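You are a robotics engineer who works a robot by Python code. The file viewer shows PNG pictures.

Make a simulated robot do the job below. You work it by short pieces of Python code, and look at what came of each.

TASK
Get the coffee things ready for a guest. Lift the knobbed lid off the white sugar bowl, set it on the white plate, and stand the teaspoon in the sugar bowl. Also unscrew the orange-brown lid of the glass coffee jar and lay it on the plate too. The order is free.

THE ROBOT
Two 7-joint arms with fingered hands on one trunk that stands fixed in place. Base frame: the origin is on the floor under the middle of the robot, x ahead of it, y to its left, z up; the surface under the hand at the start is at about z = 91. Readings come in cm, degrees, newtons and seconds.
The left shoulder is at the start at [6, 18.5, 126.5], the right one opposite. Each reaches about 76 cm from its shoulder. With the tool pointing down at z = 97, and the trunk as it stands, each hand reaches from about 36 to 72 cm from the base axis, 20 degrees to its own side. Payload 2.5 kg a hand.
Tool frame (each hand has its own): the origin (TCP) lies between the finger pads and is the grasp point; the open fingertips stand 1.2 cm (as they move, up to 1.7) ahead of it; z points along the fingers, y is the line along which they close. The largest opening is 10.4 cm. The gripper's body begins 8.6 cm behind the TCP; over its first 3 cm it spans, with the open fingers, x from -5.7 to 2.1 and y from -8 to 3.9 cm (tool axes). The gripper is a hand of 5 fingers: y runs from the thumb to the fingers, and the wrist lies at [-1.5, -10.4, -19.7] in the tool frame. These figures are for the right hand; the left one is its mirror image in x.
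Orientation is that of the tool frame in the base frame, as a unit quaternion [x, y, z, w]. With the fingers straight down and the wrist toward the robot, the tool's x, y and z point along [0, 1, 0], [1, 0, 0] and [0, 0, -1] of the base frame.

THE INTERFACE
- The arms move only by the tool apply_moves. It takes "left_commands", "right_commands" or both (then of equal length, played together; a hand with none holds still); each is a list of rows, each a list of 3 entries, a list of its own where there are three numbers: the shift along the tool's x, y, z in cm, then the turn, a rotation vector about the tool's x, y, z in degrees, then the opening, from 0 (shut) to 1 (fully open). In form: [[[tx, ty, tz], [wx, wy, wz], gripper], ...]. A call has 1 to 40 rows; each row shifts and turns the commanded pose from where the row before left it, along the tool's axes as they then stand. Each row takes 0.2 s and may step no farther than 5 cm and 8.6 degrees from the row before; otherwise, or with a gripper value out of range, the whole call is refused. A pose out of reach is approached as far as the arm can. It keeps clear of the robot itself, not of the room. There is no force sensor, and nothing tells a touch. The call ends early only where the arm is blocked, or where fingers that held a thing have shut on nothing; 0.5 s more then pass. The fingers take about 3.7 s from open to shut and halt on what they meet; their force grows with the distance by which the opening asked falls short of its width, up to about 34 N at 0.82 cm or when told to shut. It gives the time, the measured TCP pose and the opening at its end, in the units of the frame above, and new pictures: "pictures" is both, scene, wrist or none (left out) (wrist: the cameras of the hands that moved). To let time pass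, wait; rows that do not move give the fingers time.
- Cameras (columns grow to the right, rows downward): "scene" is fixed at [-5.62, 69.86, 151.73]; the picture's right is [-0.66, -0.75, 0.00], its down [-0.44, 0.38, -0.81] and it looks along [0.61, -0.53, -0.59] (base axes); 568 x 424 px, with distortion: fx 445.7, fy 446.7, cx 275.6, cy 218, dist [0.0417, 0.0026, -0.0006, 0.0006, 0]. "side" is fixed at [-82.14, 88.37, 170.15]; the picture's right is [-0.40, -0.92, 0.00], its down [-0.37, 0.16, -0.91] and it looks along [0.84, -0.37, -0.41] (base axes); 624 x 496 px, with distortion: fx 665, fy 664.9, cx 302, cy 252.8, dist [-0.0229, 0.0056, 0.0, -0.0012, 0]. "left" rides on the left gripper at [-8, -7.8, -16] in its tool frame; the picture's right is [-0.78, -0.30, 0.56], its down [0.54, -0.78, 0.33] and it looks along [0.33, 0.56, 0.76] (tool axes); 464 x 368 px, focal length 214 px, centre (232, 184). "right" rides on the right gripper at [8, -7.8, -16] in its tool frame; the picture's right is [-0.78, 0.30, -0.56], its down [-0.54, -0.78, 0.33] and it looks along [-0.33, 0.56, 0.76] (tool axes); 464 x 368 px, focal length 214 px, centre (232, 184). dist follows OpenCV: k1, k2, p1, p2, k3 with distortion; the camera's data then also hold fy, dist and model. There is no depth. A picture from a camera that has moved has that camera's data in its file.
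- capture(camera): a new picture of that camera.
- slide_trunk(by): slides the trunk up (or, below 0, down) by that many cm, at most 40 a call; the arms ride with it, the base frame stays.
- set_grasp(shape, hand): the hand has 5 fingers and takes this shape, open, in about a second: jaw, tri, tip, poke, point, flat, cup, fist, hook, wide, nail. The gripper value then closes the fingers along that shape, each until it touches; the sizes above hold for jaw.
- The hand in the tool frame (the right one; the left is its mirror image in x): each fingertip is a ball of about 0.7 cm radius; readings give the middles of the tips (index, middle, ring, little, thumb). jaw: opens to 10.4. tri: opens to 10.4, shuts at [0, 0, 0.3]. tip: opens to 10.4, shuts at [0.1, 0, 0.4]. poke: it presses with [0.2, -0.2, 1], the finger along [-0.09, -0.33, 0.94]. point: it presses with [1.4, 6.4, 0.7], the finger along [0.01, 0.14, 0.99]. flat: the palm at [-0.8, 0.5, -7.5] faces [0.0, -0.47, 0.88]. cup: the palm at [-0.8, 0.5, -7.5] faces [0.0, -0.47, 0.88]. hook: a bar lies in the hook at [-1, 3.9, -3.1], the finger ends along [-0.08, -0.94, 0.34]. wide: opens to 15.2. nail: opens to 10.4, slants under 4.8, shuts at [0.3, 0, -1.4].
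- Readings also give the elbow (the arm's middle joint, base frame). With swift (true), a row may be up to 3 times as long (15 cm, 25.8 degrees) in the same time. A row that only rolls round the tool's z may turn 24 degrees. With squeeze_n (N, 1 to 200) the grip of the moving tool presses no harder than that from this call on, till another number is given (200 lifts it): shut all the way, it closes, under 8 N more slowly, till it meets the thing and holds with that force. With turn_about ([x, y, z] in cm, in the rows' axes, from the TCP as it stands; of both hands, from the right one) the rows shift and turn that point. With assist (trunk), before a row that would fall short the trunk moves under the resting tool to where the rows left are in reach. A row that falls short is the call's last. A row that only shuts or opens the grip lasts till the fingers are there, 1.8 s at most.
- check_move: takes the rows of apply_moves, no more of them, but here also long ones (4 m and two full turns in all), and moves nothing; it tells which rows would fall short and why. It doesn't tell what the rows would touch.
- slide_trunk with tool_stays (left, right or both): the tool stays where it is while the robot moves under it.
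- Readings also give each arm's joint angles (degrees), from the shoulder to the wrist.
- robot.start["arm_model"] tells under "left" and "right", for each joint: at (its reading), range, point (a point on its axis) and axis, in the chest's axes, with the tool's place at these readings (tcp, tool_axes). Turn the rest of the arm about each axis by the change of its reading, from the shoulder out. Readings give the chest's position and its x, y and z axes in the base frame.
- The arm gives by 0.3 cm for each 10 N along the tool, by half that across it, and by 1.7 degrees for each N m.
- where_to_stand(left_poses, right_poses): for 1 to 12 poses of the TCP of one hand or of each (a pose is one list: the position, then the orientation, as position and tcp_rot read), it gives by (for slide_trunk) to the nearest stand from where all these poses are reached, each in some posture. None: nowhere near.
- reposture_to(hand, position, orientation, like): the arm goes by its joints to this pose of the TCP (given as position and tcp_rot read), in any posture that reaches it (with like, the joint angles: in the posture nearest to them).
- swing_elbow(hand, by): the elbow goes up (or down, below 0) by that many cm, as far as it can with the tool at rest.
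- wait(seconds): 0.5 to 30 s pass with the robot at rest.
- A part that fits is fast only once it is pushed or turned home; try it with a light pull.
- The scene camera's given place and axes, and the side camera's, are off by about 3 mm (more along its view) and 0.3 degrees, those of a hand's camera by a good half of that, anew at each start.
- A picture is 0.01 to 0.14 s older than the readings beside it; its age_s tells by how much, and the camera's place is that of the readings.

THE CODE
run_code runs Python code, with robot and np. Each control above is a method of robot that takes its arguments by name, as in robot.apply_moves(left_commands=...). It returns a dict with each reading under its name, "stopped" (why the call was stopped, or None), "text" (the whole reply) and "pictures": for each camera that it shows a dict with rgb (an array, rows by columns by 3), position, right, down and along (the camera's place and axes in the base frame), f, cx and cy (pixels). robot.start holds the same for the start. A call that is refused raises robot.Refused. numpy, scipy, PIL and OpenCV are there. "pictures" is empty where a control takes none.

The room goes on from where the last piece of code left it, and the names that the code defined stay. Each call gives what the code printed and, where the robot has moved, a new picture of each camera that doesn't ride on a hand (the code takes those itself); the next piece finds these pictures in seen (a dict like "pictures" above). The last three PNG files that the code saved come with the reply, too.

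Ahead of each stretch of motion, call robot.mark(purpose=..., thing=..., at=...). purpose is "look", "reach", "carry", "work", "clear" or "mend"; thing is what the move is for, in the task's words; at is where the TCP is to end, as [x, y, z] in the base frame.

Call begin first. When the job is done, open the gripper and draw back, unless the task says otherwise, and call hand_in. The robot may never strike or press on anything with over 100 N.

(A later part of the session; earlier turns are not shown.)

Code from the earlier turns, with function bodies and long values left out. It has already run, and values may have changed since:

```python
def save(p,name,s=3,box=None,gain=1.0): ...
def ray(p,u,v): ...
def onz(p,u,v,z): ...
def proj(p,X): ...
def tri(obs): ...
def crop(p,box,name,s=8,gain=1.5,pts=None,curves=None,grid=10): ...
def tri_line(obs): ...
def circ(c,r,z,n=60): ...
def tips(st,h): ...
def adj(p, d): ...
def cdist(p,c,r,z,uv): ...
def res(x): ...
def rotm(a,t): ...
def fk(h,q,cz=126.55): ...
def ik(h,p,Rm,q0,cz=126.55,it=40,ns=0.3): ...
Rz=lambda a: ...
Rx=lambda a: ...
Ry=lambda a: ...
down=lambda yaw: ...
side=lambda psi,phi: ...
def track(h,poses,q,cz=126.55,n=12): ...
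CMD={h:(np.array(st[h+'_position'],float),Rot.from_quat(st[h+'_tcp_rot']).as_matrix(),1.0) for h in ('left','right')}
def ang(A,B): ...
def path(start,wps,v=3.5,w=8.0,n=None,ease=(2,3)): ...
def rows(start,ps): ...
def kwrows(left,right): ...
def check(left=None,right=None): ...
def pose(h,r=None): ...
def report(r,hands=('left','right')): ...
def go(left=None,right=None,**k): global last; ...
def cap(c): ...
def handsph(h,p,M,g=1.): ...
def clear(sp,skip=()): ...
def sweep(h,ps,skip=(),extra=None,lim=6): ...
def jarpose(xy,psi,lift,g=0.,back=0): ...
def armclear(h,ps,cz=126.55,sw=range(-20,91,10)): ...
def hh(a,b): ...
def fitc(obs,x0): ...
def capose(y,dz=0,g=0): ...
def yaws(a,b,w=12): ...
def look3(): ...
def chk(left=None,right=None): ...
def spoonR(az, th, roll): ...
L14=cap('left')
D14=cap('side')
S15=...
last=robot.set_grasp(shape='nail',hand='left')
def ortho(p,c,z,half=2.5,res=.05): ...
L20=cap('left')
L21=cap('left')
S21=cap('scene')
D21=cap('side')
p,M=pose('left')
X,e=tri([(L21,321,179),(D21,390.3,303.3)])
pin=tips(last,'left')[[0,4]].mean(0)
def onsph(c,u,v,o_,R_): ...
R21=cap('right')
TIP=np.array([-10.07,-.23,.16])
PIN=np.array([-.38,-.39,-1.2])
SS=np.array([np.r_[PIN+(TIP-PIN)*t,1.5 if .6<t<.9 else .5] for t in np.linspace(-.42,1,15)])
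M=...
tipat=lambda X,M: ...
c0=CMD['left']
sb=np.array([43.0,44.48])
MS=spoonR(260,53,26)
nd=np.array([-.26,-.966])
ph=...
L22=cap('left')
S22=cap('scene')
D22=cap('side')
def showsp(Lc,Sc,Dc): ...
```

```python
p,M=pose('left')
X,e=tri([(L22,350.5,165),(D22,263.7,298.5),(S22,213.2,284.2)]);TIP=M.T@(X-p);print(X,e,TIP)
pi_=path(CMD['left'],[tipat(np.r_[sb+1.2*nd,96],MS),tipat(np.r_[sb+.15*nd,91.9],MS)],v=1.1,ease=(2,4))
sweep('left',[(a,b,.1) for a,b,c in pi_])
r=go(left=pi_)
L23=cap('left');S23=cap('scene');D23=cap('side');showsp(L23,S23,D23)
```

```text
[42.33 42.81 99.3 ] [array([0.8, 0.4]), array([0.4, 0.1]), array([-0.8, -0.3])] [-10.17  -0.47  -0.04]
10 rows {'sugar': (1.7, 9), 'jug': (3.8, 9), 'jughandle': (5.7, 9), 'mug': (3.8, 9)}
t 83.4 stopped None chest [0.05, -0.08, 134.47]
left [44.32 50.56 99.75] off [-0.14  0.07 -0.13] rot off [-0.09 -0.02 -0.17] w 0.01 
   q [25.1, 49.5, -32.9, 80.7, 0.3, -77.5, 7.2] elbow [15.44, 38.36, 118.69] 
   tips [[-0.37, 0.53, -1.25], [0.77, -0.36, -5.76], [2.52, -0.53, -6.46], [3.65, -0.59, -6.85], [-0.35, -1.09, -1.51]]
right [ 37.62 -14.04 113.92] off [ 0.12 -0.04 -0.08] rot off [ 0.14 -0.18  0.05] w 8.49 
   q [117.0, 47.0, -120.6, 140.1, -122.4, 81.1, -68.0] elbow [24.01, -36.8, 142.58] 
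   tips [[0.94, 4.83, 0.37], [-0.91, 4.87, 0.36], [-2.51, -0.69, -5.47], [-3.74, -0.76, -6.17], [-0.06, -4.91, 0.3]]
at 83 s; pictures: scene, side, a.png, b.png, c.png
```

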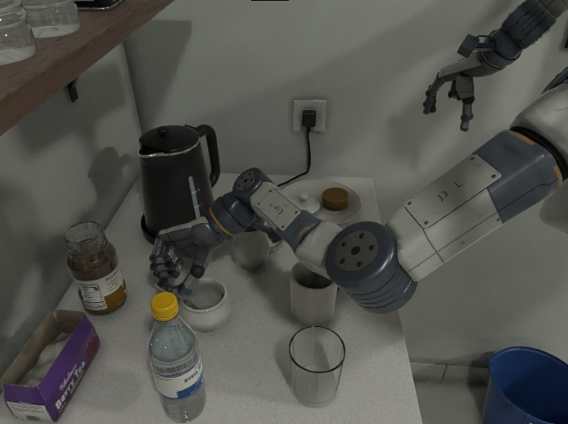

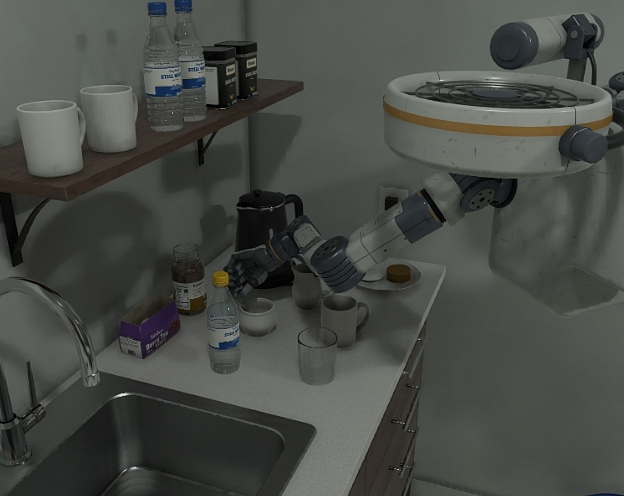

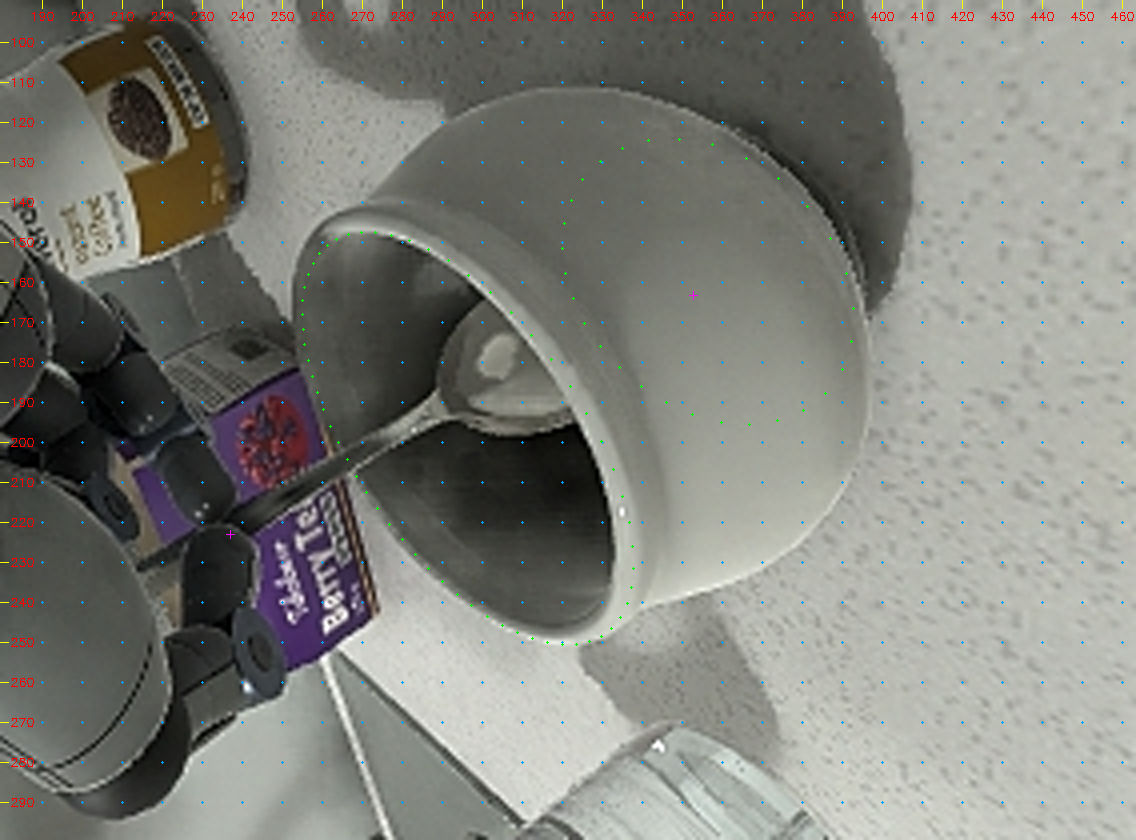

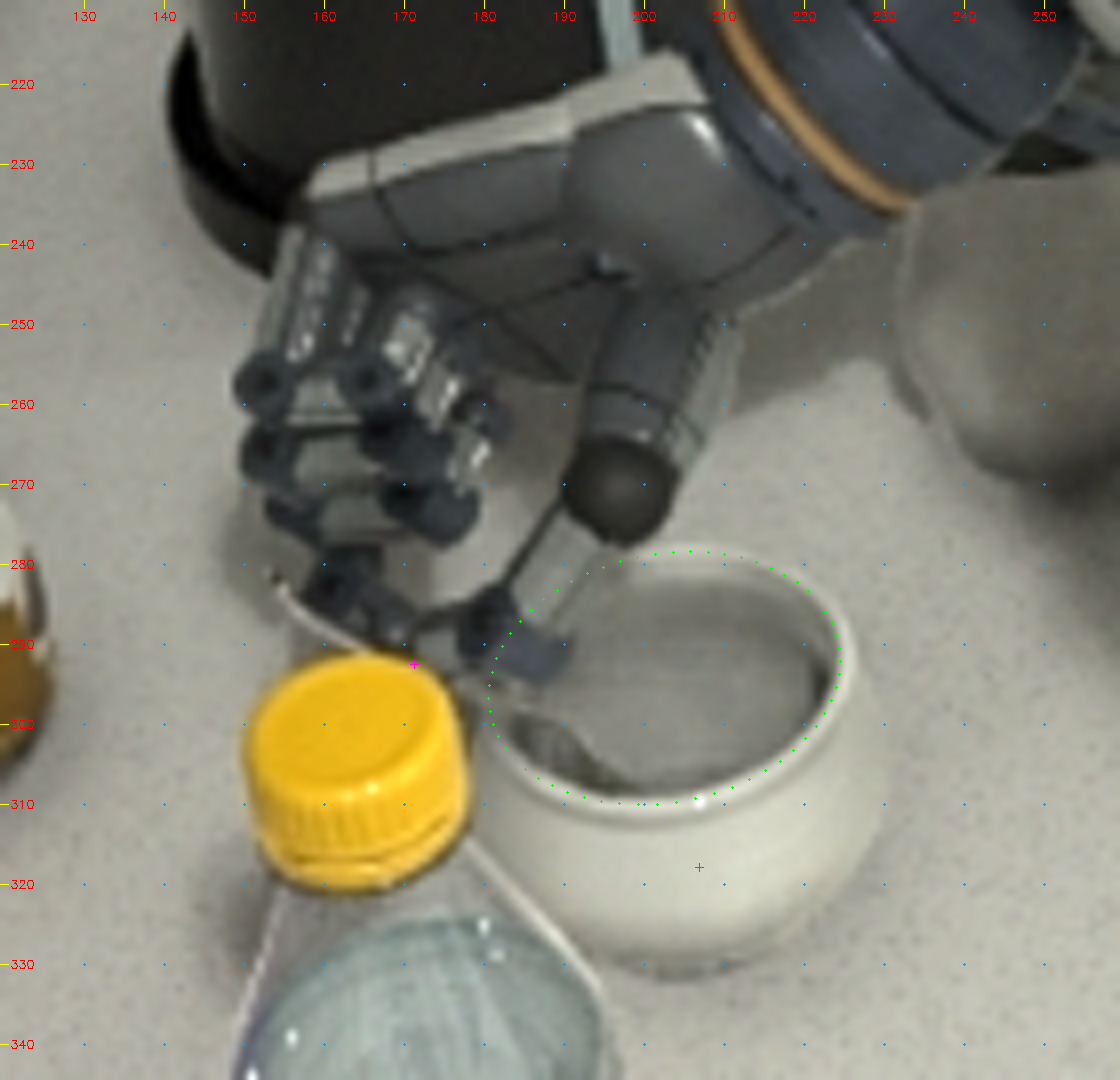

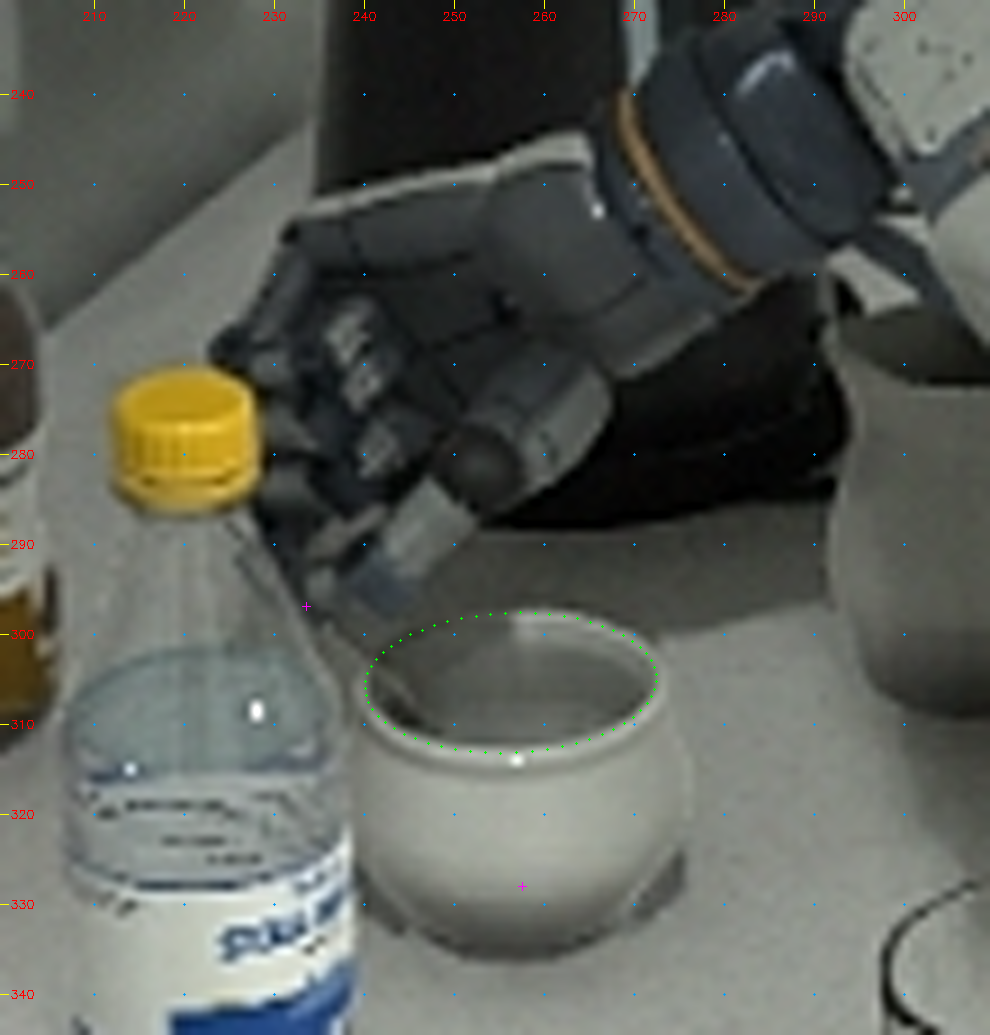

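```python
c0=CMD['left']
robot.mark(purpose='clear',thing='teaspoon',at=[38.,38.,119.])
r=go(left=[(c0[0],c0[1],.25)])
L24=cap('left');S24=cap('scene');D24=cap('side');showsp(L24,S24,D24)
```

```text
t 84.7 stopped None chest [0.05, -0.08, 134.47]
left [44.33 50.55 99.77] off [-0.13  0.06 -0.11] rot off [-0.26  0.05 -0.29] w 2.67 
   q [25.1, 49.5, -32.9, 80.8, 0.3, -77.5, 7.2] elbow [15.44, 38.36, 118.69] 
   tips [[-0.17, 2.09, -1.3], [0.77, -0.48, -4.75], [2.51, -0.62, -5.79], [3.49, -0.85, -6.3], [-0.15, -2.09, -1.51]]
right [ 37.62 -14.04 113.92] off [ 0.12 -0.04 -0.08] rot off [ 0.14 -0.18  0.05] w 8.49 
   q [117.0, 47.0, -120.6, 140.1, -122.4, 81.1, -68.0] elbow [24.01, -36.8, 142.58] 
   tips [[0.94, 4.83, 0.37], [-0.91, 4.87, 0.36], [-2.51, -0.69, -5.47], [-3.74, -0.76, -6.17], [-0.06, -4.91, 0.3]]
at 85 s; pictures: scene, side, a.png, b.png, c.png
```

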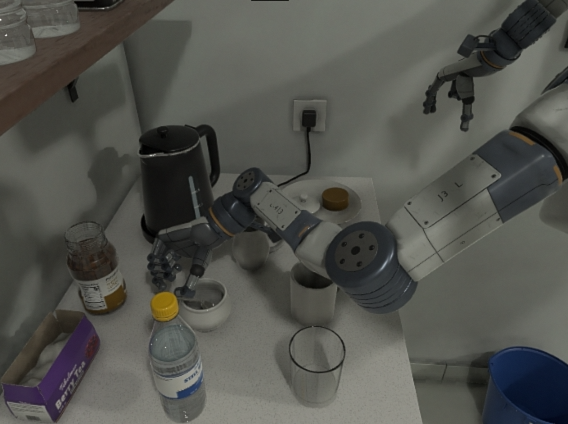

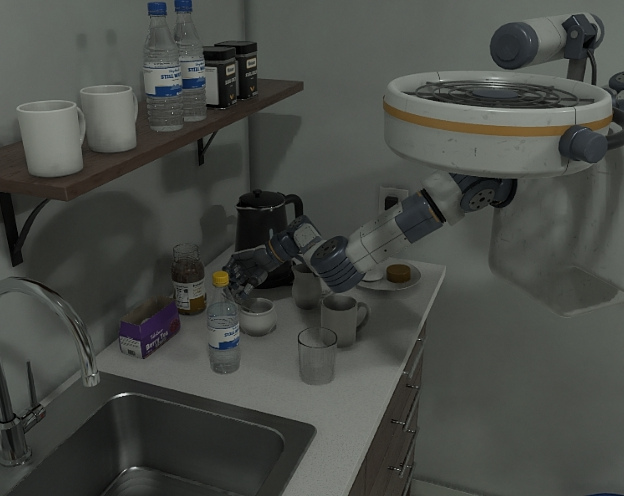

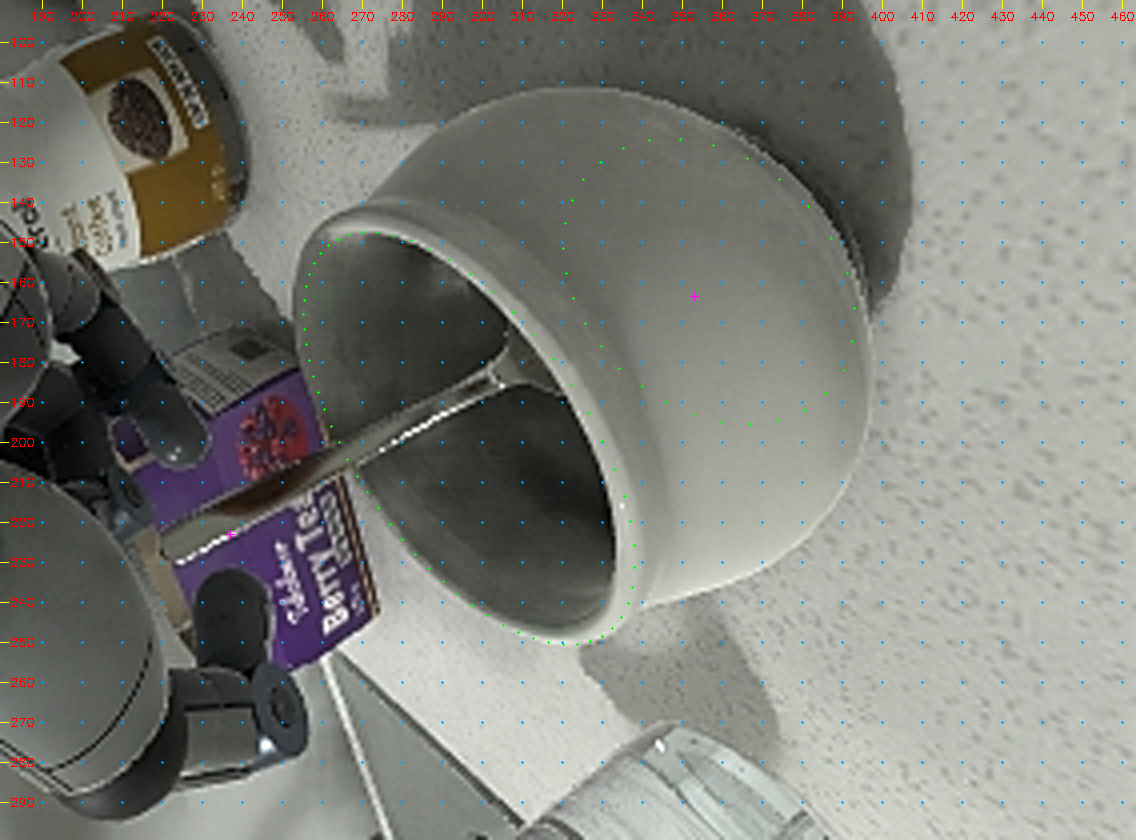

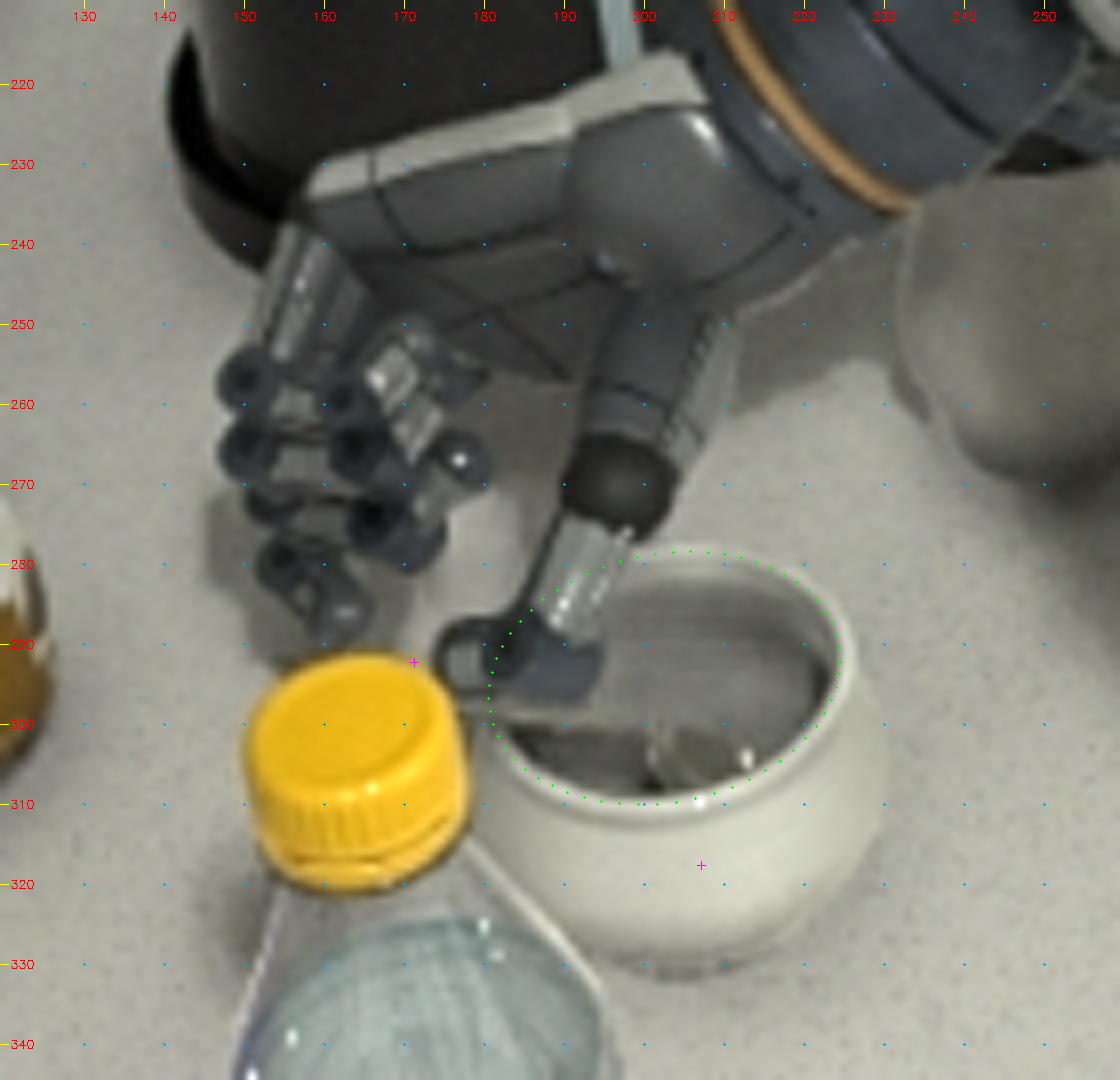

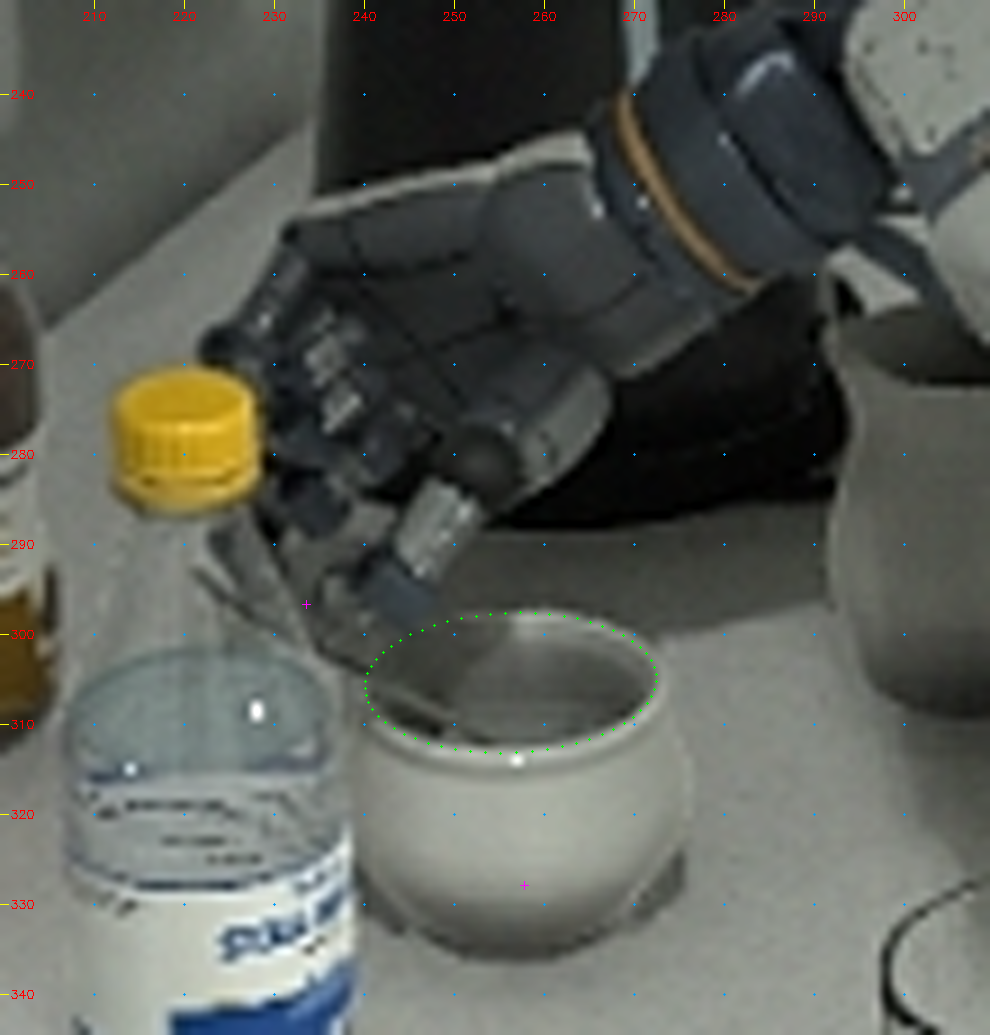

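```python
nk,e=tri([(L24,304,183),(S24,201,301.5)]);print('neck',nk,e)
print(onsph(L24,221.5,226,nk,9.3))
c0=CMD['left']
pj=path(c0,[(c0[0]+[-.5,-2,5],c0[1],.3),([40,40,116],spoonR(260,35,18),1.)],v=2.5,w=6)
sweep('left',pj);armclear('left',pj,134.5)
c=robot.check_move(**kwrows(pj,None))['text'];print(c)
if c.startswith('every'):
    robot.mark(purpose='clear',thing='teaspoon',at=[40.,40.,116.])
    r=go(left=pj)
L25=cap('left');S25=cap('scene');D25=cap('side')
crop(L25,(150,60,464,368),'a.png',4,gain=1.3)
crop(S25,(0,110,420,424),'b.png',3,gain=1.6,grid=40)
crop(D25,(110,180,450,400),'c.png',4,gain=1.6,grid=40)
```

```text
neck [43.45 44.8  95.7 ] [array([0.9, 0.2]), array([-0.2, -0.3])]
(array([ 42.74,  39.26, 103.14]), array([ 45.33,  52.22, 100.98]))
11 rows {'sugar': (2.2, 0), 'jug': (4.2, 0), 'mug': (4.4, 0)}
arm {}
every row is in reach
left fingertips at the last pose, as now bent (base frame): [[42.3, 39.2, 116.3], [40.7, 37.9, 120.2], [41.0, 38.7, 122.0], [41.0, 39.3, 123.1], [38.2, 39.0, 117.5]]
t 87.4 stopped None chest [0.05, -0.08, 134.48]
left [ 40.11  40.14 115.96] off [ 0.11  0.14 -0.04] rot off [-0.16 -0.01 -0.09] w 9.36 
   q [28.1, 59.1, -12.3, 119.1, 31.8, -108.7, 2.2] elbow [14.31, 41.43, 122.67] 
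   tips [[-0.05, 5.95, 0.19], [0.73, -0.32, -4.7], [2.54, -0.67, -5.55], [3.74, -0.8, -6.28], [0.03, -5.97, 0.23]]
right [ 37.62 -14.04 113.91] off [ 0.12 -0.04 -0.09] rot off [ 0.14 -0.18  0.05] w 8.49 
   q [117.0, 47.0, -120.7, 140.1, -122.4, 81.1, -68.0] elbow [24.01, -36.8, 142.58] 
   tips [[0.94, 4.83, 0.37], [-0.91, 4.87, 0.36], [-2.51, -0.69, -5.47], [-3.74, -0.76, -6.17], [-0.06, -4.91, 0.3]]
at 87 s; pictures: scene, side, a.png, b.png, c.png
```

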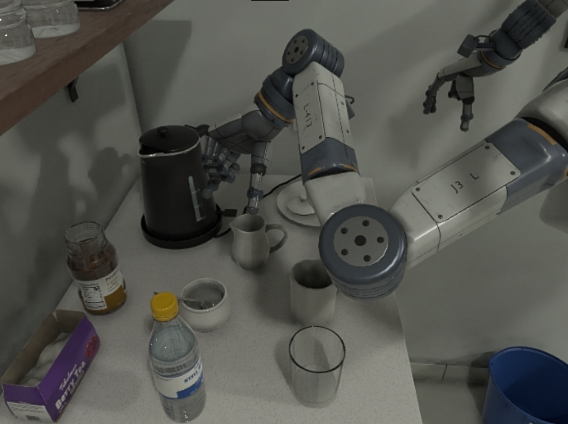

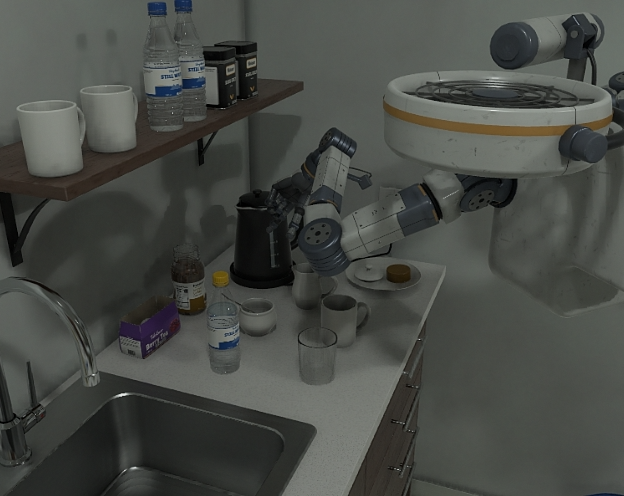

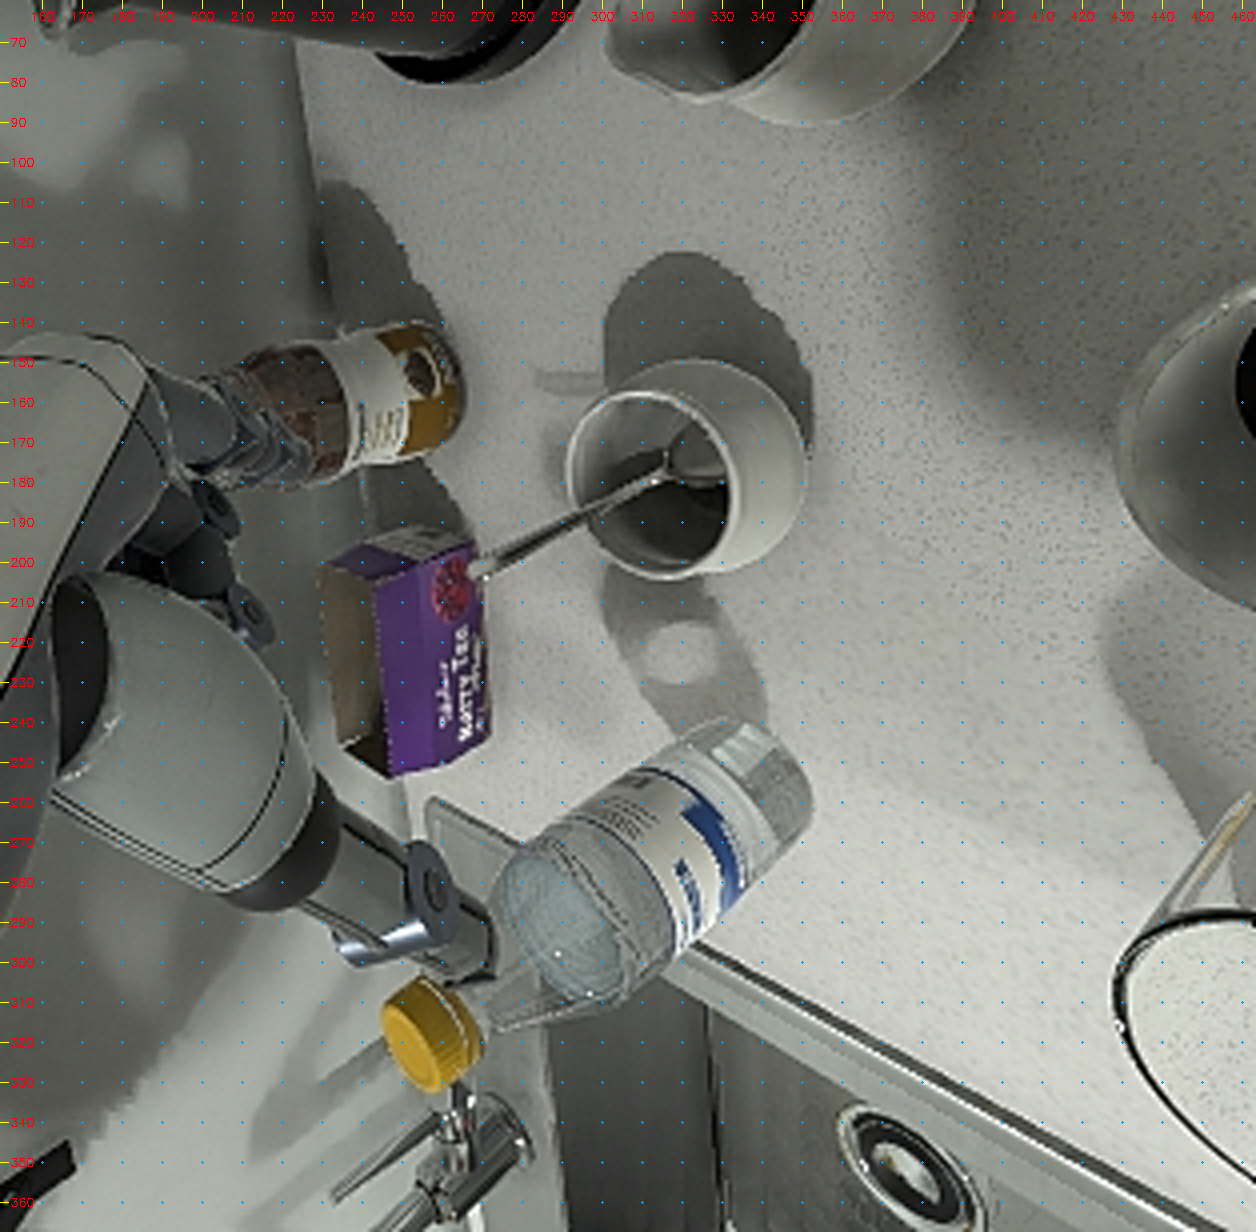

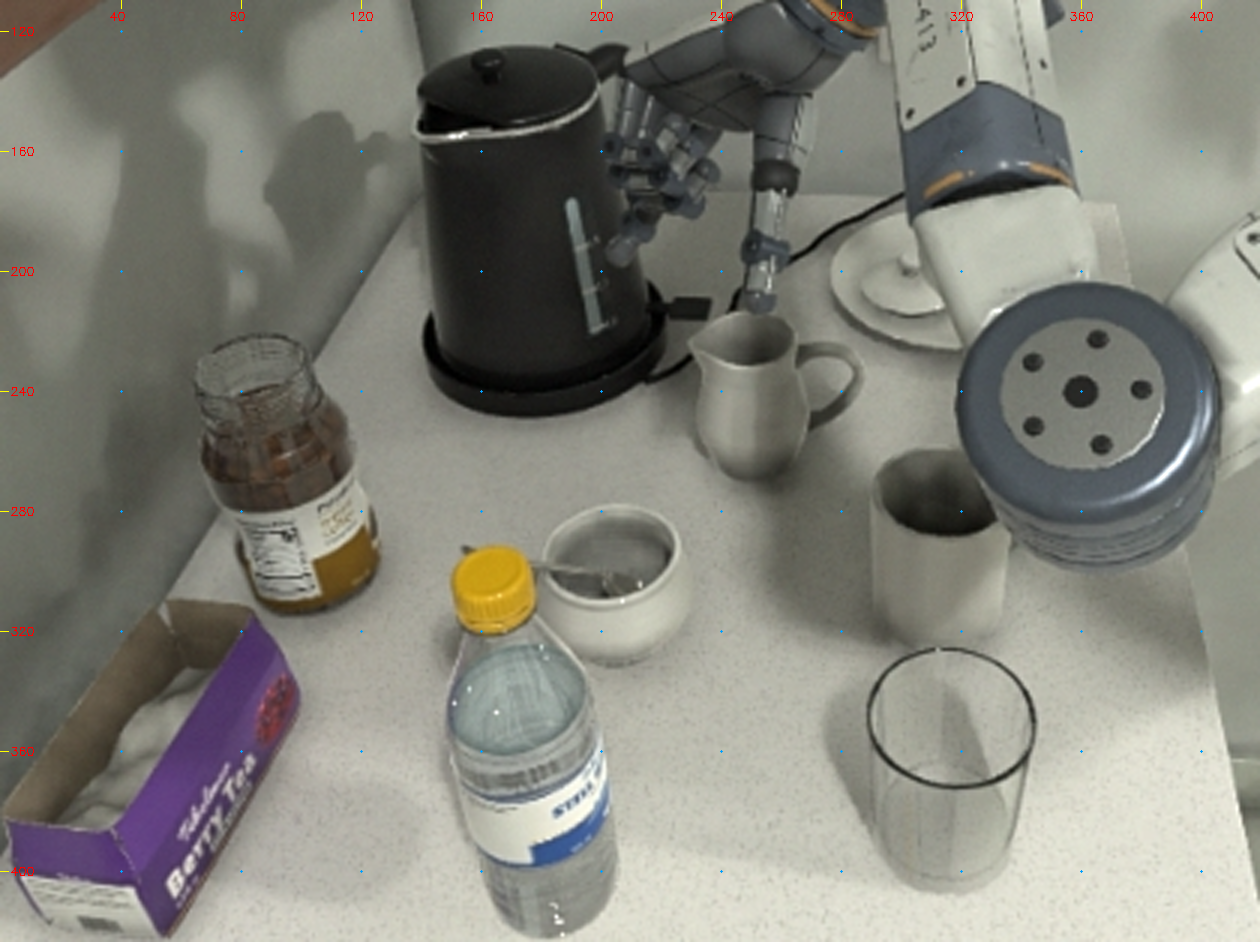

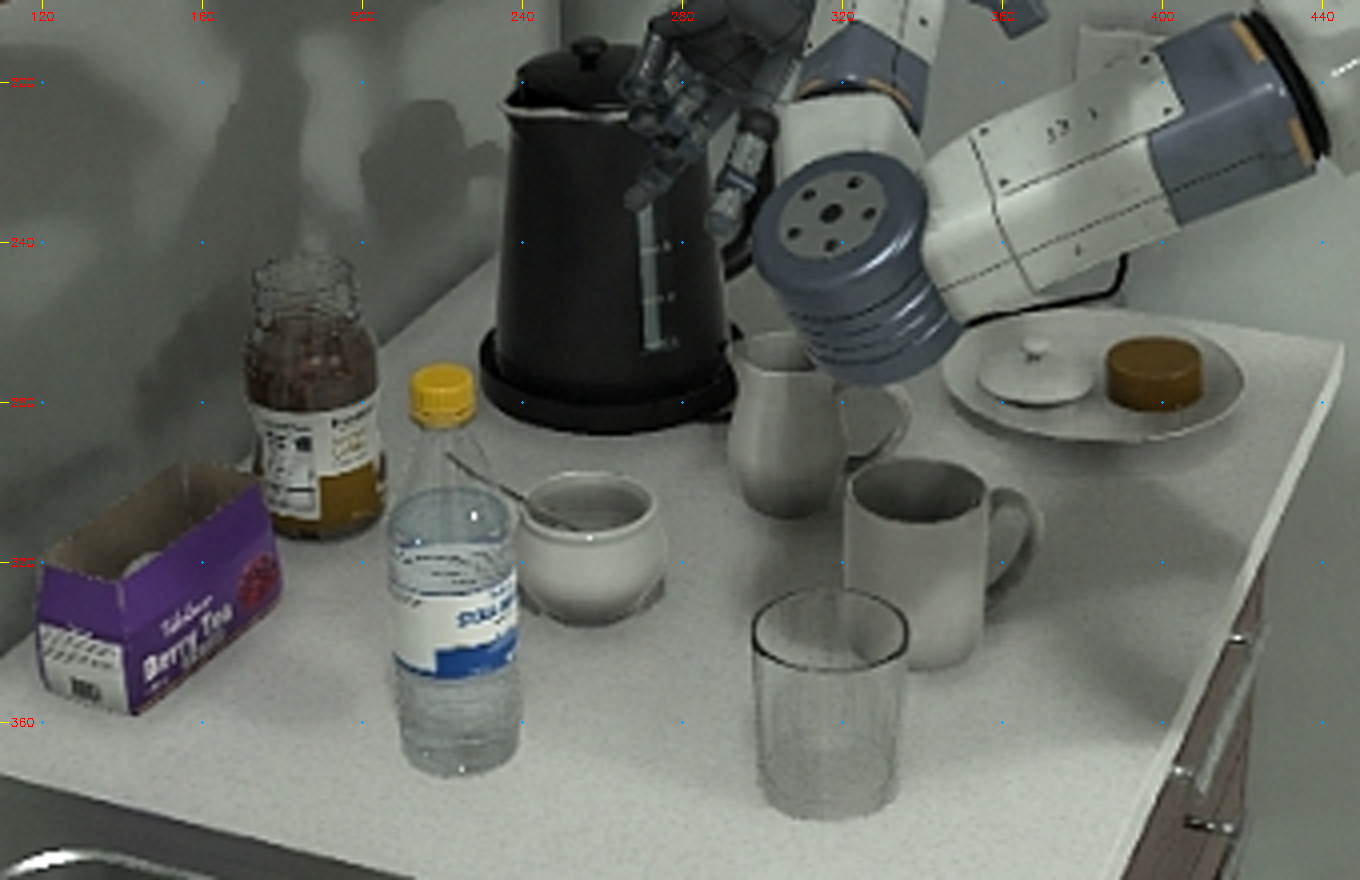

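Request:
hand_in()

```text
Handed in.
```

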